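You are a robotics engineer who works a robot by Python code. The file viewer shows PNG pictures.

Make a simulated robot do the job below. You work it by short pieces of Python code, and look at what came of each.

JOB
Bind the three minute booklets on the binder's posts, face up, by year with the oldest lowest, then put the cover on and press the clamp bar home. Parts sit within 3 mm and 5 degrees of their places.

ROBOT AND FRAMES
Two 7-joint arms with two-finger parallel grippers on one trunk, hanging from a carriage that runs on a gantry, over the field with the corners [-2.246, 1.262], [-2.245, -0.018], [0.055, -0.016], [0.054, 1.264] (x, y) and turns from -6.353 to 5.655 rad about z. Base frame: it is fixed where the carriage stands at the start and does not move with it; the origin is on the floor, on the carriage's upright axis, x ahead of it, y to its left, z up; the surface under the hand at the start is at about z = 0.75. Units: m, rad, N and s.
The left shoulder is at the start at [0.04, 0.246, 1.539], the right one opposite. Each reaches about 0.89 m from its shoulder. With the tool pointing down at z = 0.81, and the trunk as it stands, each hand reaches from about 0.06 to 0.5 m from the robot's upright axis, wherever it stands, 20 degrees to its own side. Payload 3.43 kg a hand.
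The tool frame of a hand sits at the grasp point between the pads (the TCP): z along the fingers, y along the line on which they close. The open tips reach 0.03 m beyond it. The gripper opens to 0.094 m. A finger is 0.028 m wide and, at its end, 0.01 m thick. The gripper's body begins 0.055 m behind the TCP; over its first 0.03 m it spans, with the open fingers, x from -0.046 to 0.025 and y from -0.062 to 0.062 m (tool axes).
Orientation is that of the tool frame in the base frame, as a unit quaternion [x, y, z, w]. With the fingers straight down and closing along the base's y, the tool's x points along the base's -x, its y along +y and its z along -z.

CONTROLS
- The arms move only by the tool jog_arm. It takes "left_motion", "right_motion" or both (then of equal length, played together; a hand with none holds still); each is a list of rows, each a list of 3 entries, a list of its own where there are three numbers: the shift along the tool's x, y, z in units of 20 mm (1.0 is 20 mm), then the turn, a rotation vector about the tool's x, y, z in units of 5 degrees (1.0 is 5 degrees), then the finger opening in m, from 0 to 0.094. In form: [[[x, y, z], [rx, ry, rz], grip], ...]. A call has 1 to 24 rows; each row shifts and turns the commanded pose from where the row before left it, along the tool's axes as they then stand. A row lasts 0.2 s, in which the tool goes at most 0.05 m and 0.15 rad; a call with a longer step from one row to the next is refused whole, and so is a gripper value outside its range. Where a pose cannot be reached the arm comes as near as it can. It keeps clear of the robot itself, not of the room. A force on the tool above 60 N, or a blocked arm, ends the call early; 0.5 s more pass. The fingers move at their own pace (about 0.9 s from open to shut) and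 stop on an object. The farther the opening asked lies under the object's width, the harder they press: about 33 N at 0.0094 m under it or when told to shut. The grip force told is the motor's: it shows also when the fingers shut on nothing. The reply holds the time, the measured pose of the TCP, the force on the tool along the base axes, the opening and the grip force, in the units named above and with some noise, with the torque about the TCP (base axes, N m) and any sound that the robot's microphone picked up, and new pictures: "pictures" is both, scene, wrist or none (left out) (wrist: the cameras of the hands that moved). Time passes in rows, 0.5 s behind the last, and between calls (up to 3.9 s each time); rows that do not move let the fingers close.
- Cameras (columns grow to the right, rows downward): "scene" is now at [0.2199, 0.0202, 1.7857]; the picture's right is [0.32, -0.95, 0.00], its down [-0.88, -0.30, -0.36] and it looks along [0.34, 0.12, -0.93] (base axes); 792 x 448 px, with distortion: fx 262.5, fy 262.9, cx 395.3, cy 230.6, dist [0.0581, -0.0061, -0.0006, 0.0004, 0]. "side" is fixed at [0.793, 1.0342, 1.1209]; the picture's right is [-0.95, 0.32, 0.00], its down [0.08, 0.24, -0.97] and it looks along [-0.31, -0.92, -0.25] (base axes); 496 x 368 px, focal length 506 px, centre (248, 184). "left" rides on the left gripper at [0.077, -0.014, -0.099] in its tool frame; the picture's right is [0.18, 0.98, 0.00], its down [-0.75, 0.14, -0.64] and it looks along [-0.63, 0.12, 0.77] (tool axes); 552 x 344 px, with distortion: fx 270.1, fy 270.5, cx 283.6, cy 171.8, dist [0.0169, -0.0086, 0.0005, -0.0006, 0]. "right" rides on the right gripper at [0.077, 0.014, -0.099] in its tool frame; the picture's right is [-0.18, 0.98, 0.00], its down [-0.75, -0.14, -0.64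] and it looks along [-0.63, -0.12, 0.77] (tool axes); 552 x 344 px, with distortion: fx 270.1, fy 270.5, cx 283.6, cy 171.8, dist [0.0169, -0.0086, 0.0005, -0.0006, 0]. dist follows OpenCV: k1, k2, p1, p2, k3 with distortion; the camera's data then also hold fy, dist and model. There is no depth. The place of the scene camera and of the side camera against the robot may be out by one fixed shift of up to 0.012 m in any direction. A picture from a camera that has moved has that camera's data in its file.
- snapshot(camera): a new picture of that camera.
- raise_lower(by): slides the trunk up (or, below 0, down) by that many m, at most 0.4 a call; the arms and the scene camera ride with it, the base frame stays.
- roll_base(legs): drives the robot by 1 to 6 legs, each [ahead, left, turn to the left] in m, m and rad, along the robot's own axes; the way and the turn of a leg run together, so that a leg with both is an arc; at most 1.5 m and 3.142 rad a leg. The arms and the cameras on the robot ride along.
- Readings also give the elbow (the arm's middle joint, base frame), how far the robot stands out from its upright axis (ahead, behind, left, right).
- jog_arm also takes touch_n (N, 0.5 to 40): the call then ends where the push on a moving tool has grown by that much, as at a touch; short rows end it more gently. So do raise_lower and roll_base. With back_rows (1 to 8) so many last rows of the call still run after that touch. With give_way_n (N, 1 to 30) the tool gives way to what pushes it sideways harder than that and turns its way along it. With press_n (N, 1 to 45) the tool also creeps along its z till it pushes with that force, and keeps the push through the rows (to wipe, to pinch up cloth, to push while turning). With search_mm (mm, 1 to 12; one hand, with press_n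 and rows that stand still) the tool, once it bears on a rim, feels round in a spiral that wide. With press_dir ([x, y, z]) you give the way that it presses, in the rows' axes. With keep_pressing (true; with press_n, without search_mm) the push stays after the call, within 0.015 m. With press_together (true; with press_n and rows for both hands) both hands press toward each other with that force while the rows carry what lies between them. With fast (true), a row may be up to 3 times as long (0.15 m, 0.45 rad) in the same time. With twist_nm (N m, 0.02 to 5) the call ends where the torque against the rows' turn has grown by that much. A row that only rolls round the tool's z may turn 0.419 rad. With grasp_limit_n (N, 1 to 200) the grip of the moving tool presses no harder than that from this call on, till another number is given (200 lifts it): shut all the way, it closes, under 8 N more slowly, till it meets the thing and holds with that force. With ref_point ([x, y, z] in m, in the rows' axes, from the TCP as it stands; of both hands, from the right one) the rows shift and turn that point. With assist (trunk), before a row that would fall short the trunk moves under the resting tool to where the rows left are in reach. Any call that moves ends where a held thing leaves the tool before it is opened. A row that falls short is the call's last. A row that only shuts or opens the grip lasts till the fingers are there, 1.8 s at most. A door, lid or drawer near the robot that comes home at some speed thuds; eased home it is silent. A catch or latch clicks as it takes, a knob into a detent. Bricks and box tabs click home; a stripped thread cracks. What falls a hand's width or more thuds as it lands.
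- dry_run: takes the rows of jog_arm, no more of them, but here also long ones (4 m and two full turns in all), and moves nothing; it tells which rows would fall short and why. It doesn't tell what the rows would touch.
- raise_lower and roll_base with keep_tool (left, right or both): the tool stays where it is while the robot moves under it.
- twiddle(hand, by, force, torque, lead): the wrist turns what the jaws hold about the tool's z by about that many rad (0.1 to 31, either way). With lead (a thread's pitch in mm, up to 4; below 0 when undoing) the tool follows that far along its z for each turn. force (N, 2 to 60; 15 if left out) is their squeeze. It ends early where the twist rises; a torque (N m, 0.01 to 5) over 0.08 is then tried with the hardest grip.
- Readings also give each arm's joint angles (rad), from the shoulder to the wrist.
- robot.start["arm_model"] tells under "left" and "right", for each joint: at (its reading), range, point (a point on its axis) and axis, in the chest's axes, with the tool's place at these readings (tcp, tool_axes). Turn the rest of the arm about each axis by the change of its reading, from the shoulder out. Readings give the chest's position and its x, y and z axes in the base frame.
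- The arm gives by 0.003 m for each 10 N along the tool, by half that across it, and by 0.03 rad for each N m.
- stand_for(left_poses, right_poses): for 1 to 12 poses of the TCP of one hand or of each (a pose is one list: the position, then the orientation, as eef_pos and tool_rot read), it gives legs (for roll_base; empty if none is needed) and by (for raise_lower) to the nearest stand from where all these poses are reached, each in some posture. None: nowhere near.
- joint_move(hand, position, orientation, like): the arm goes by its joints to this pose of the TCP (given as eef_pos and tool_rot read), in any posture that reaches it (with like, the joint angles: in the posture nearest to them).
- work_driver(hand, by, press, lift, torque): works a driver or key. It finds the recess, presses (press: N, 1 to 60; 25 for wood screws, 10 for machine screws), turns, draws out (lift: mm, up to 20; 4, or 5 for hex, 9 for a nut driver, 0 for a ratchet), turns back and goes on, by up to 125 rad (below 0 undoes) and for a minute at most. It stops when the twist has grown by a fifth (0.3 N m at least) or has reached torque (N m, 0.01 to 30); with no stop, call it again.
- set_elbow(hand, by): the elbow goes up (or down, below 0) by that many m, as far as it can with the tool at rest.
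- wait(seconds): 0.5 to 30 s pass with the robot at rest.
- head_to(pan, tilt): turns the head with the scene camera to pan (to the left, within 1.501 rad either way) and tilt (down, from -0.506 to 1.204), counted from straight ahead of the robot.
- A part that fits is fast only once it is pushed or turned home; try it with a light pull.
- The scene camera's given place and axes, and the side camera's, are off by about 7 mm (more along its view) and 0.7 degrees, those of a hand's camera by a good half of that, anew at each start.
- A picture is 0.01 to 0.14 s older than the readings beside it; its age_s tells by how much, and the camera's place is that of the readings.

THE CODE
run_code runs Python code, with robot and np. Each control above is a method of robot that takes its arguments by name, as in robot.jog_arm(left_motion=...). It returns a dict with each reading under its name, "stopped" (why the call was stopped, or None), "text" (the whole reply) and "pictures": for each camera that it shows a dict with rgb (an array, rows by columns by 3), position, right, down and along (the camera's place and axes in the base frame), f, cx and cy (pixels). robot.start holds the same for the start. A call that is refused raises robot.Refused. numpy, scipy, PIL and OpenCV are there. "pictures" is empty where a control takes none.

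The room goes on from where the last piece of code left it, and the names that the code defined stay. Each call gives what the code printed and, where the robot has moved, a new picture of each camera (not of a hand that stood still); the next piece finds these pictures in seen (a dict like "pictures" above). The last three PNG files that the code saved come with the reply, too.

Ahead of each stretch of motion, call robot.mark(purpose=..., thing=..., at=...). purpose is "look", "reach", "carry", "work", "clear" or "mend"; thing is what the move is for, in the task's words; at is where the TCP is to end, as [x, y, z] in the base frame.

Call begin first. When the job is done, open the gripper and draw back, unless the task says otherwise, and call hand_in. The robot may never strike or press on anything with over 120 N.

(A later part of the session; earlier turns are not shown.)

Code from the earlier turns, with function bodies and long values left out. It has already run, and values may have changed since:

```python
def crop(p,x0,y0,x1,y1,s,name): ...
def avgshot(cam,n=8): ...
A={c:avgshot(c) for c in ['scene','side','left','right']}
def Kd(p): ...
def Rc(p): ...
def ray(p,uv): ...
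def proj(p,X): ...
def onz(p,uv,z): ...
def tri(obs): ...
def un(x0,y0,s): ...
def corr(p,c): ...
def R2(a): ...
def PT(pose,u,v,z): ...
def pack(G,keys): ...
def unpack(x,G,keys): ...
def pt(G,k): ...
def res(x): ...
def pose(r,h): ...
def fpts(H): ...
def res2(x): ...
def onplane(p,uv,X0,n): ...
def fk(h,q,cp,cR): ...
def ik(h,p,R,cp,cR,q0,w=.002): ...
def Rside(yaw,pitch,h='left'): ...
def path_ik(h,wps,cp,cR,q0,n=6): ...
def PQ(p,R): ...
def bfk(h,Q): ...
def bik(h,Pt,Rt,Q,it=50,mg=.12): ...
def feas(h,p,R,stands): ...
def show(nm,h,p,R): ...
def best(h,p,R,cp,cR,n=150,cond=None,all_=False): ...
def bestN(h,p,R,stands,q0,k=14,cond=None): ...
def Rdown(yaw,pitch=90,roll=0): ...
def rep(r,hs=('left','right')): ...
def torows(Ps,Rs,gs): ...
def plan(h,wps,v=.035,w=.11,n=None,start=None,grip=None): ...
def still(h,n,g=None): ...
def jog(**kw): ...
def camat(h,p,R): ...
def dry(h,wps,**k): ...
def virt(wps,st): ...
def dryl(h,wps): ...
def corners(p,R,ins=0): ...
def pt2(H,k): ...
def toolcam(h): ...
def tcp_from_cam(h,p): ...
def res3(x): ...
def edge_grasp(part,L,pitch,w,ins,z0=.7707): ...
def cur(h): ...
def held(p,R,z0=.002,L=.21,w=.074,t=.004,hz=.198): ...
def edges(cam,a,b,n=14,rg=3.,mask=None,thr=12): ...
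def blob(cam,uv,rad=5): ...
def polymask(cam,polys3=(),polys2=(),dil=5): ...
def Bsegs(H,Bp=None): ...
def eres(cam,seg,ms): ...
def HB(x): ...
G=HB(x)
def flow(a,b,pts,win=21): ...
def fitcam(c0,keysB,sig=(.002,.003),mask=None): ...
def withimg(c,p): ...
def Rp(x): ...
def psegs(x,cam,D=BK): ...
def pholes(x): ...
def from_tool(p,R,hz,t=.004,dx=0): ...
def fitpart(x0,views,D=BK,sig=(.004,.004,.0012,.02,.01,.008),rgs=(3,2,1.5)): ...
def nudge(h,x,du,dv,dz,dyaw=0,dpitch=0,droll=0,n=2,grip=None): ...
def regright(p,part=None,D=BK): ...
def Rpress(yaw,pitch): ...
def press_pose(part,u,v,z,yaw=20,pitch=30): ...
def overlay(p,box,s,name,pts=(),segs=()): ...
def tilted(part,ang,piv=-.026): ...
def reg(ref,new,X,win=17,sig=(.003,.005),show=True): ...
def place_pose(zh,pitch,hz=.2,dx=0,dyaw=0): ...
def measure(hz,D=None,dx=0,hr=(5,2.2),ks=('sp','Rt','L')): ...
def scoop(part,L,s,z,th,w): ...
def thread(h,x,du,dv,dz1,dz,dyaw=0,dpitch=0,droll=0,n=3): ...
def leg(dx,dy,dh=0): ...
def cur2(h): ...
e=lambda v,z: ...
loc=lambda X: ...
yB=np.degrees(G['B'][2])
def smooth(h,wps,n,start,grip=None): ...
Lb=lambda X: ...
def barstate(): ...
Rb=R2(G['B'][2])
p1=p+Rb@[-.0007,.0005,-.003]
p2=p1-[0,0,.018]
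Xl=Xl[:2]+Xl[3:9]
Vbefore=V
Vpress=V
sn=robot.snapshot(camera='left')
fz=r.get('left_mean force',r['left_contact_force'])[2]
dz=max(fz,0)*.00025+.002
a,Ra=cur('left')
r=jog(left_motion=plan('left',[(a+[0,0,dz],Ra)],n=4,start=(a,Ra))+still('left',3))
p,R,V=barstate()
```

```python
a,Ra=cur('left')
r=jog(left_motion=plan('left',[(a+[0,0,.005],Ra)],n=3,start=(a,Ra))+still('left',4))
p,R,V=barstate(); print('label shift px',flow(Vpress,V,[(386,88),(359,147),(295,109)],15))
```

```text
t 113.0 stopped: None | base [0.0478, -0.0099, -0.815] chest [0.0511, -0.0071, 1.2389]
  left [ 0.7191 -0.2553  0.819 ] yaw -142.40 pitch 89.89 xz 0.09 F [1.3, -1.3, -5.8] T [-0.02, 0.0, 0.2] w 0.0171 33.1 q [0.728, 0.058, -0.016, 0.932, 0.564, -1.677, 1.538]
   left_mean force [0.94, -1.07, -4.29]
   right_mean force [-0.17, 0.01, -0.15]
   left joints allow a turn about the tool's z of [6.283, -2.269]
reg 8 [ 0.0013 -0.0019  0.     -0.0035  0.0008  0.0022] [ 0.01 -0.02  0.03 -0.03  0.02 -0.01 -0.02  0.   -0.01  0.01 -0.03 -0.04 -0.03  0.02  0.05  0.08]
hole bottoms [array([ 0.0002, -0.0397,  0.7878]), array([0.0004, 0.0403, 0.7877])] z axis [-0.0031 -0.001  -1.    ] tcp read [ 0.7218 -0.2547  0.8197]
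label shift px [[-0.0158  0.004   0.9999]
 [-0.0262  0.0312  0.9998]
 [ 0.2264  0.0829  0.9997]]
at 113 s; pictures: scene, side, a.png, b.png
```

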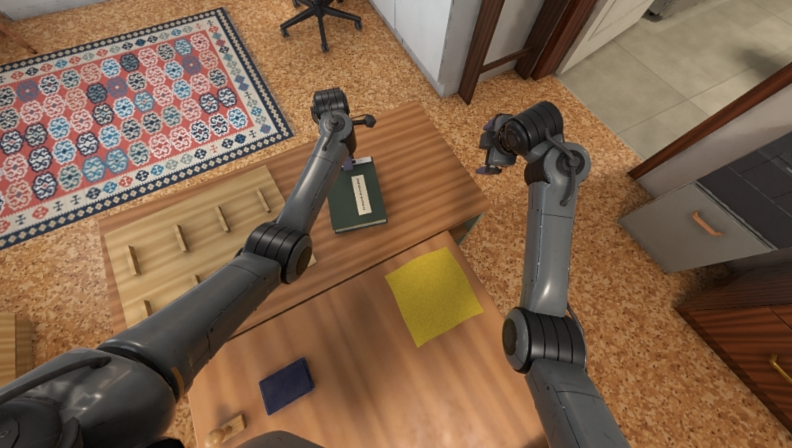

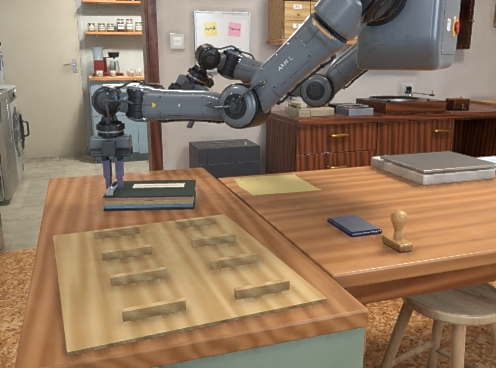

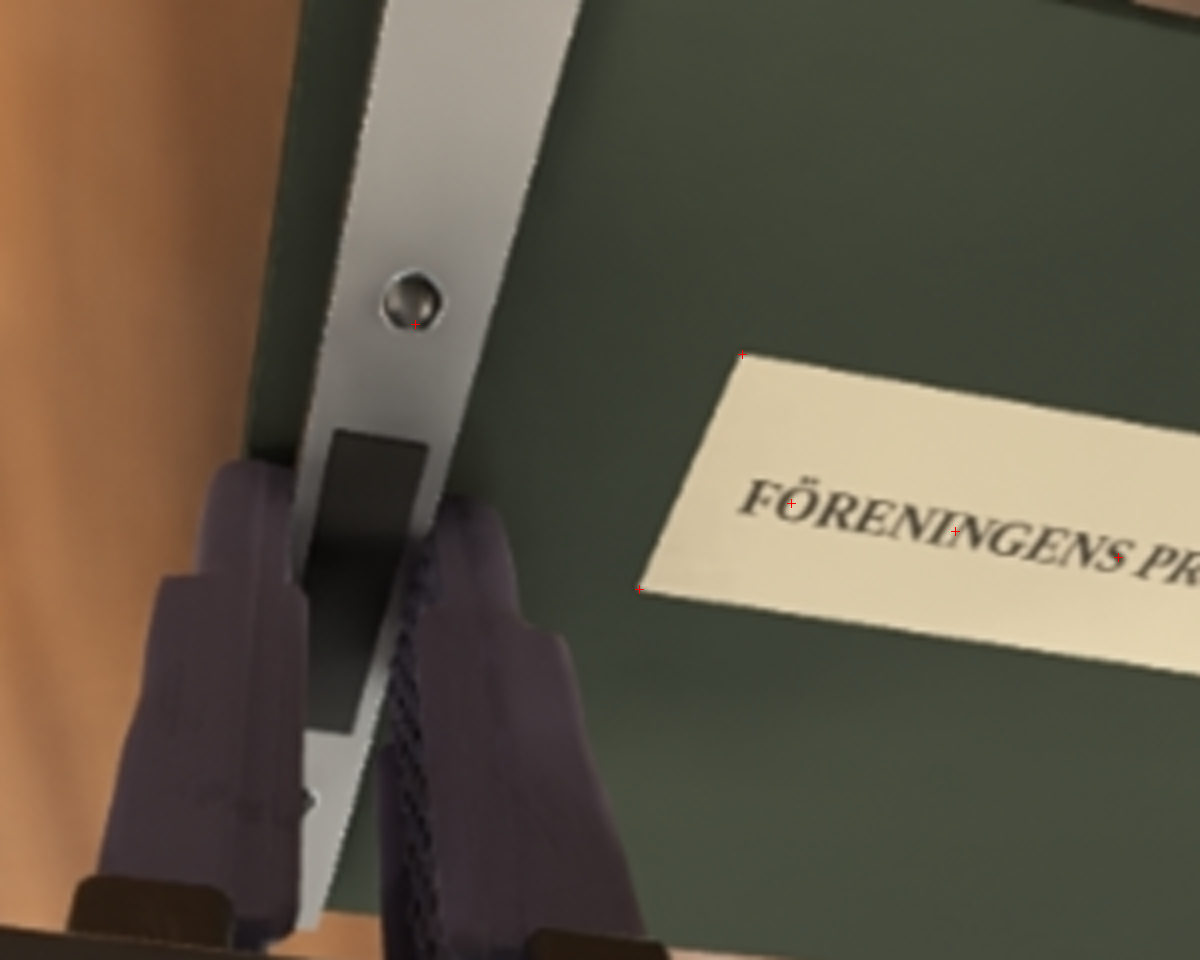

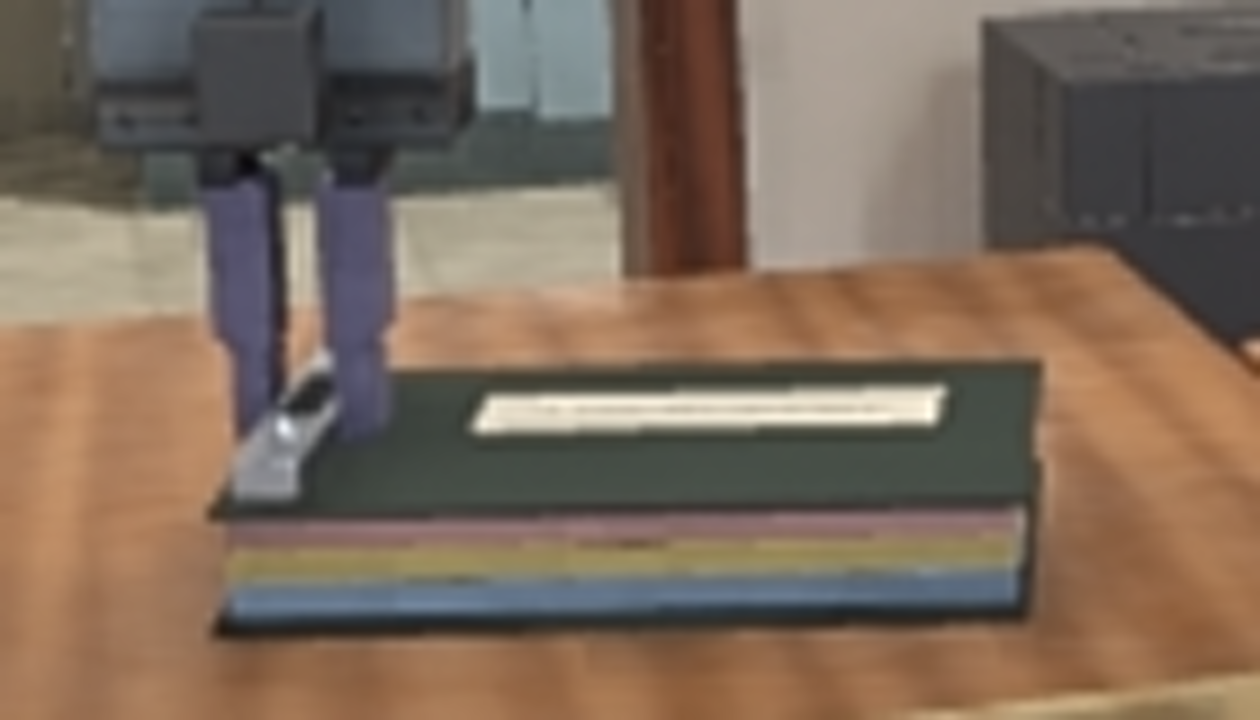

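```python
a,Ra=cur('left'); end=(np.array([.655,-.20,.975]),Rside(yB,62))
rw=still('left',1,.06)+smooth('left',[(a+[0,0,.04],Ra),end],14,(a,Ra),grip=.06)
for i in range(6,len(rw)): rw[i][2]=.09
t=robot.dry_run(left_motion=rw)['text']; print(t)
if 'every' in t:
    robot.mark(purpose='clear',thing='clamp bar',at=list(end[0]))
    r=jog(left_motion=rw)
F={c:avgshot(c,8) for c in ('left','side','scene')}
overlay(F['left'],(200,0,552,240),4,'a.png')
overlay(F['side'],(90,165,210,220),11,'b.png')
overlay(corr(F['scene'],G['scene']),(310,145,400,245),10,'c.png',[PT(G['B'],u_,v,.7865) for u_ in (.015,-.201) for v in (-.078,.078)]+[PT(G['B'],0,v,.797) for v in (-.04,.04)])
print('stamp, pad, cloth px shift',flow(A['side'],F['side'],[(398,232),(354,226),(260,188)],25))
```

```text
every row is in reach
t 118.0 stopped: None | base [0.0478, -0.0099, -0.815] chest [0.0513, -0.007, 1.2389]
  left [ 0.6528 -0.1986  0.9739] yaw -14.47 pitch 62.07 xz -0.32 F [0.3, 0.6, -0.7] T [0.01, 0.03, -0.04] w 0.0898 0.1 q [0.468, 0.489, -0.483, 1.906, 0.735, -1.92, 1.836]
   left joints allow a turn about the tool's z of [1.745, -1.396]
stamp, pad, cloth px shift [[-0.0614 -0.1093  0.991 ]
 [ 0.067  -0.1361  0.9362]
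 [-0.3006  0.1909  0.935 ]]
at 118 s; pictures: scene, left, side, a.png, b.png, c.png
```

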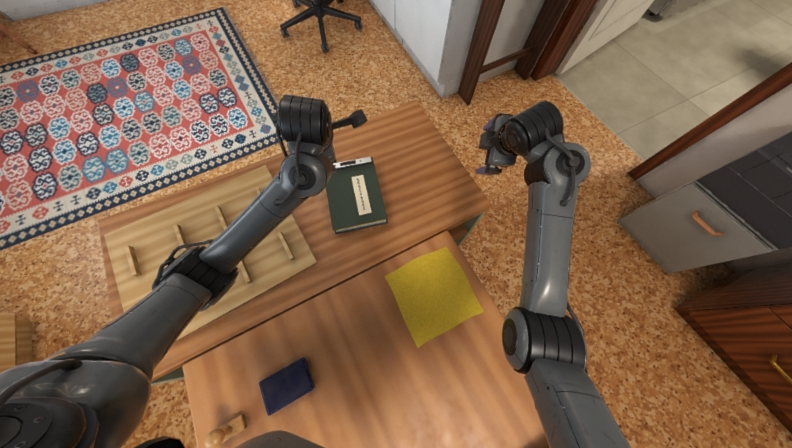

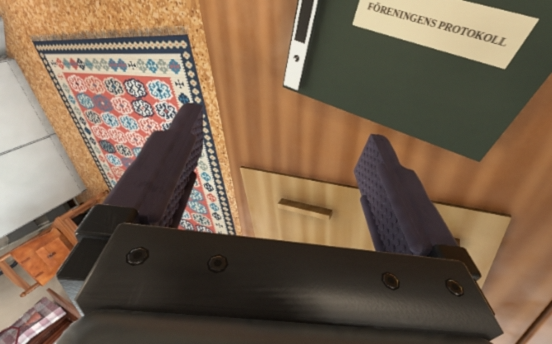

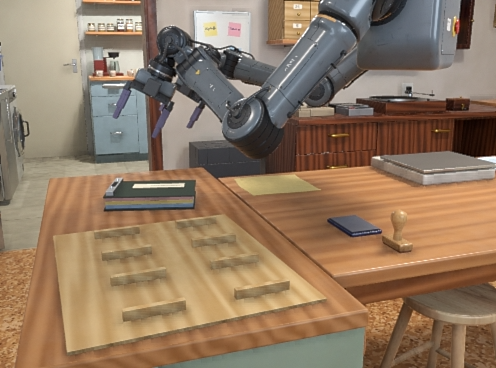

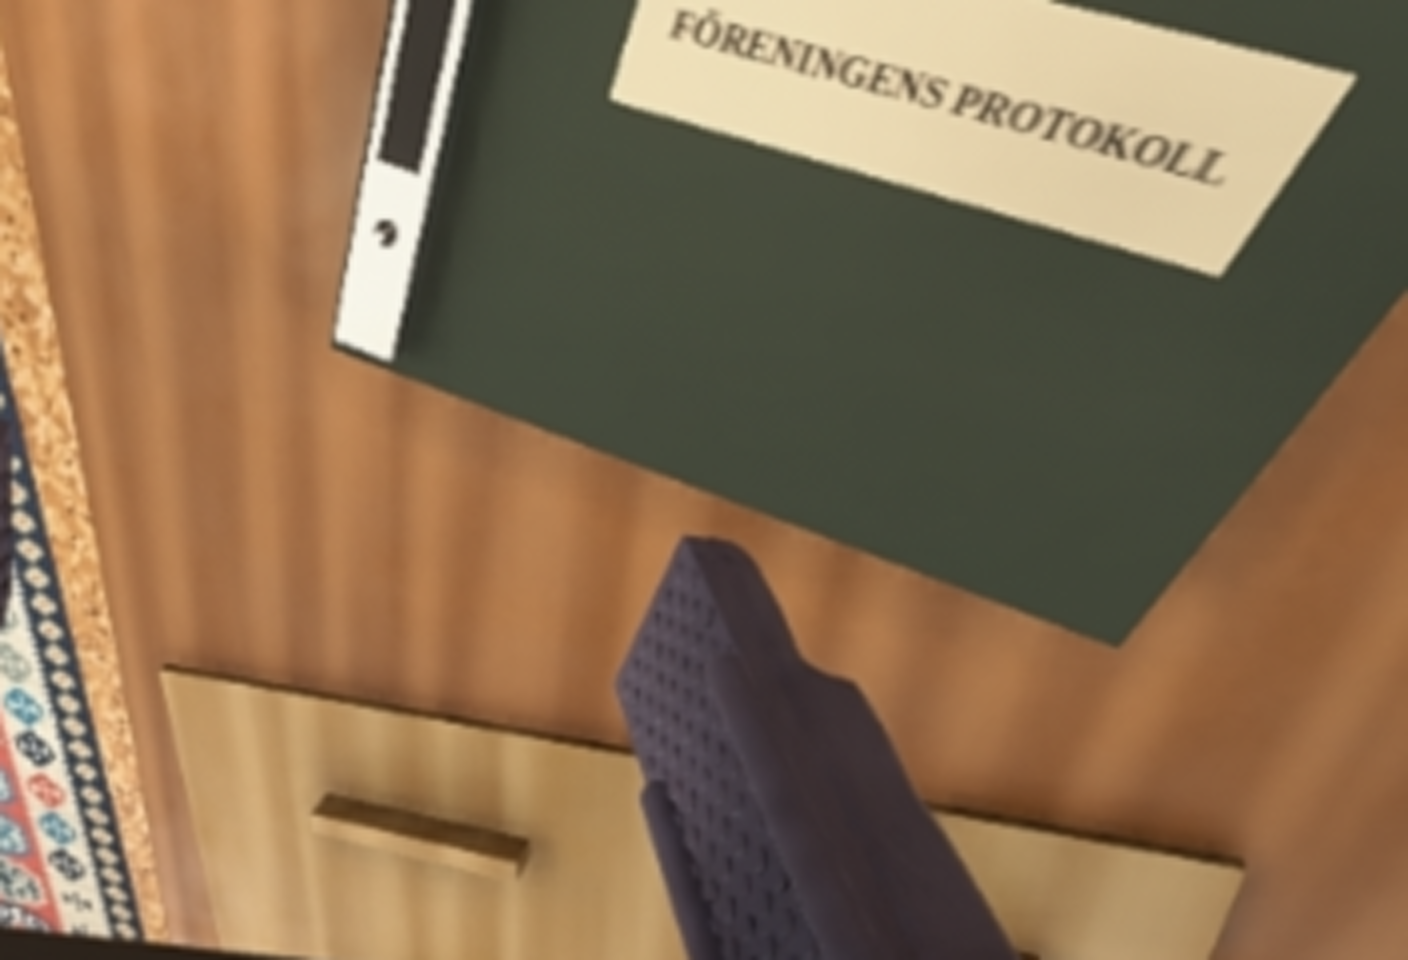

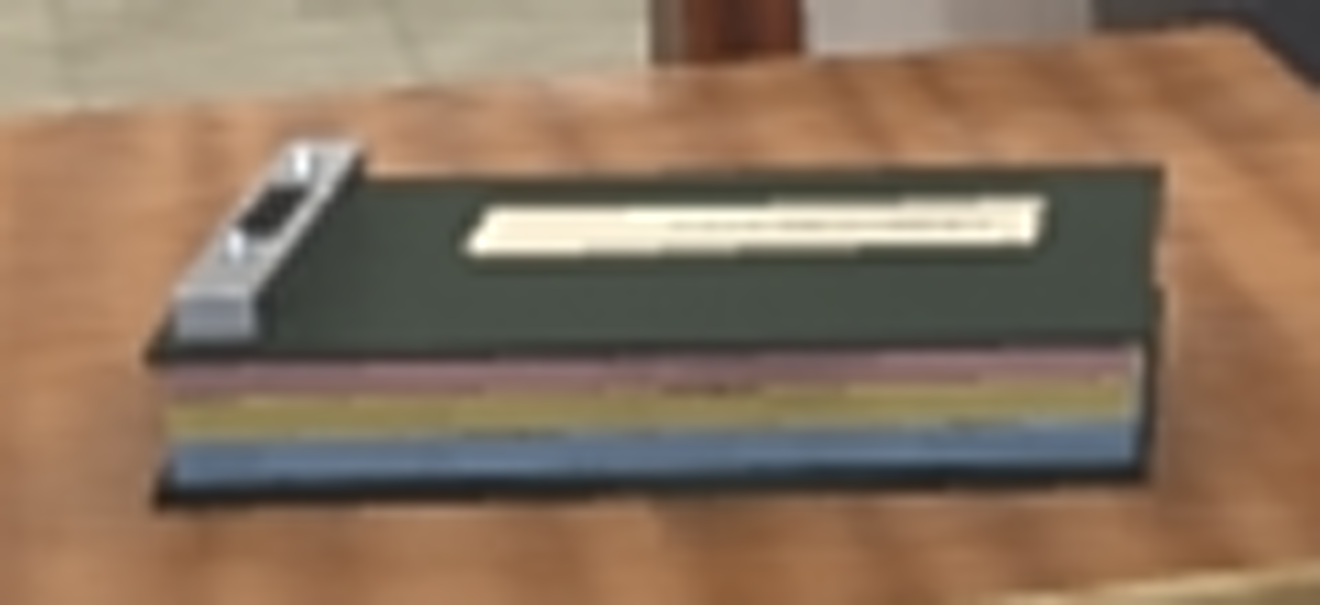

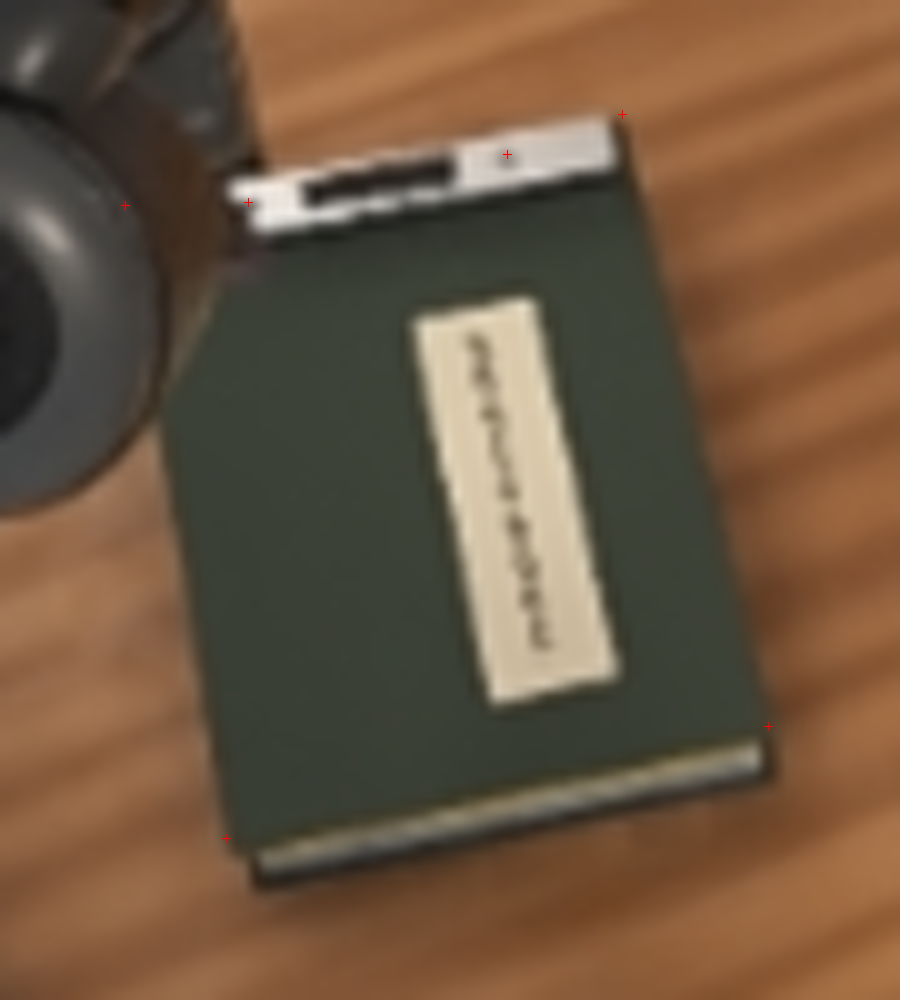

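Request:
hand_in()

```text
Handed in.
```

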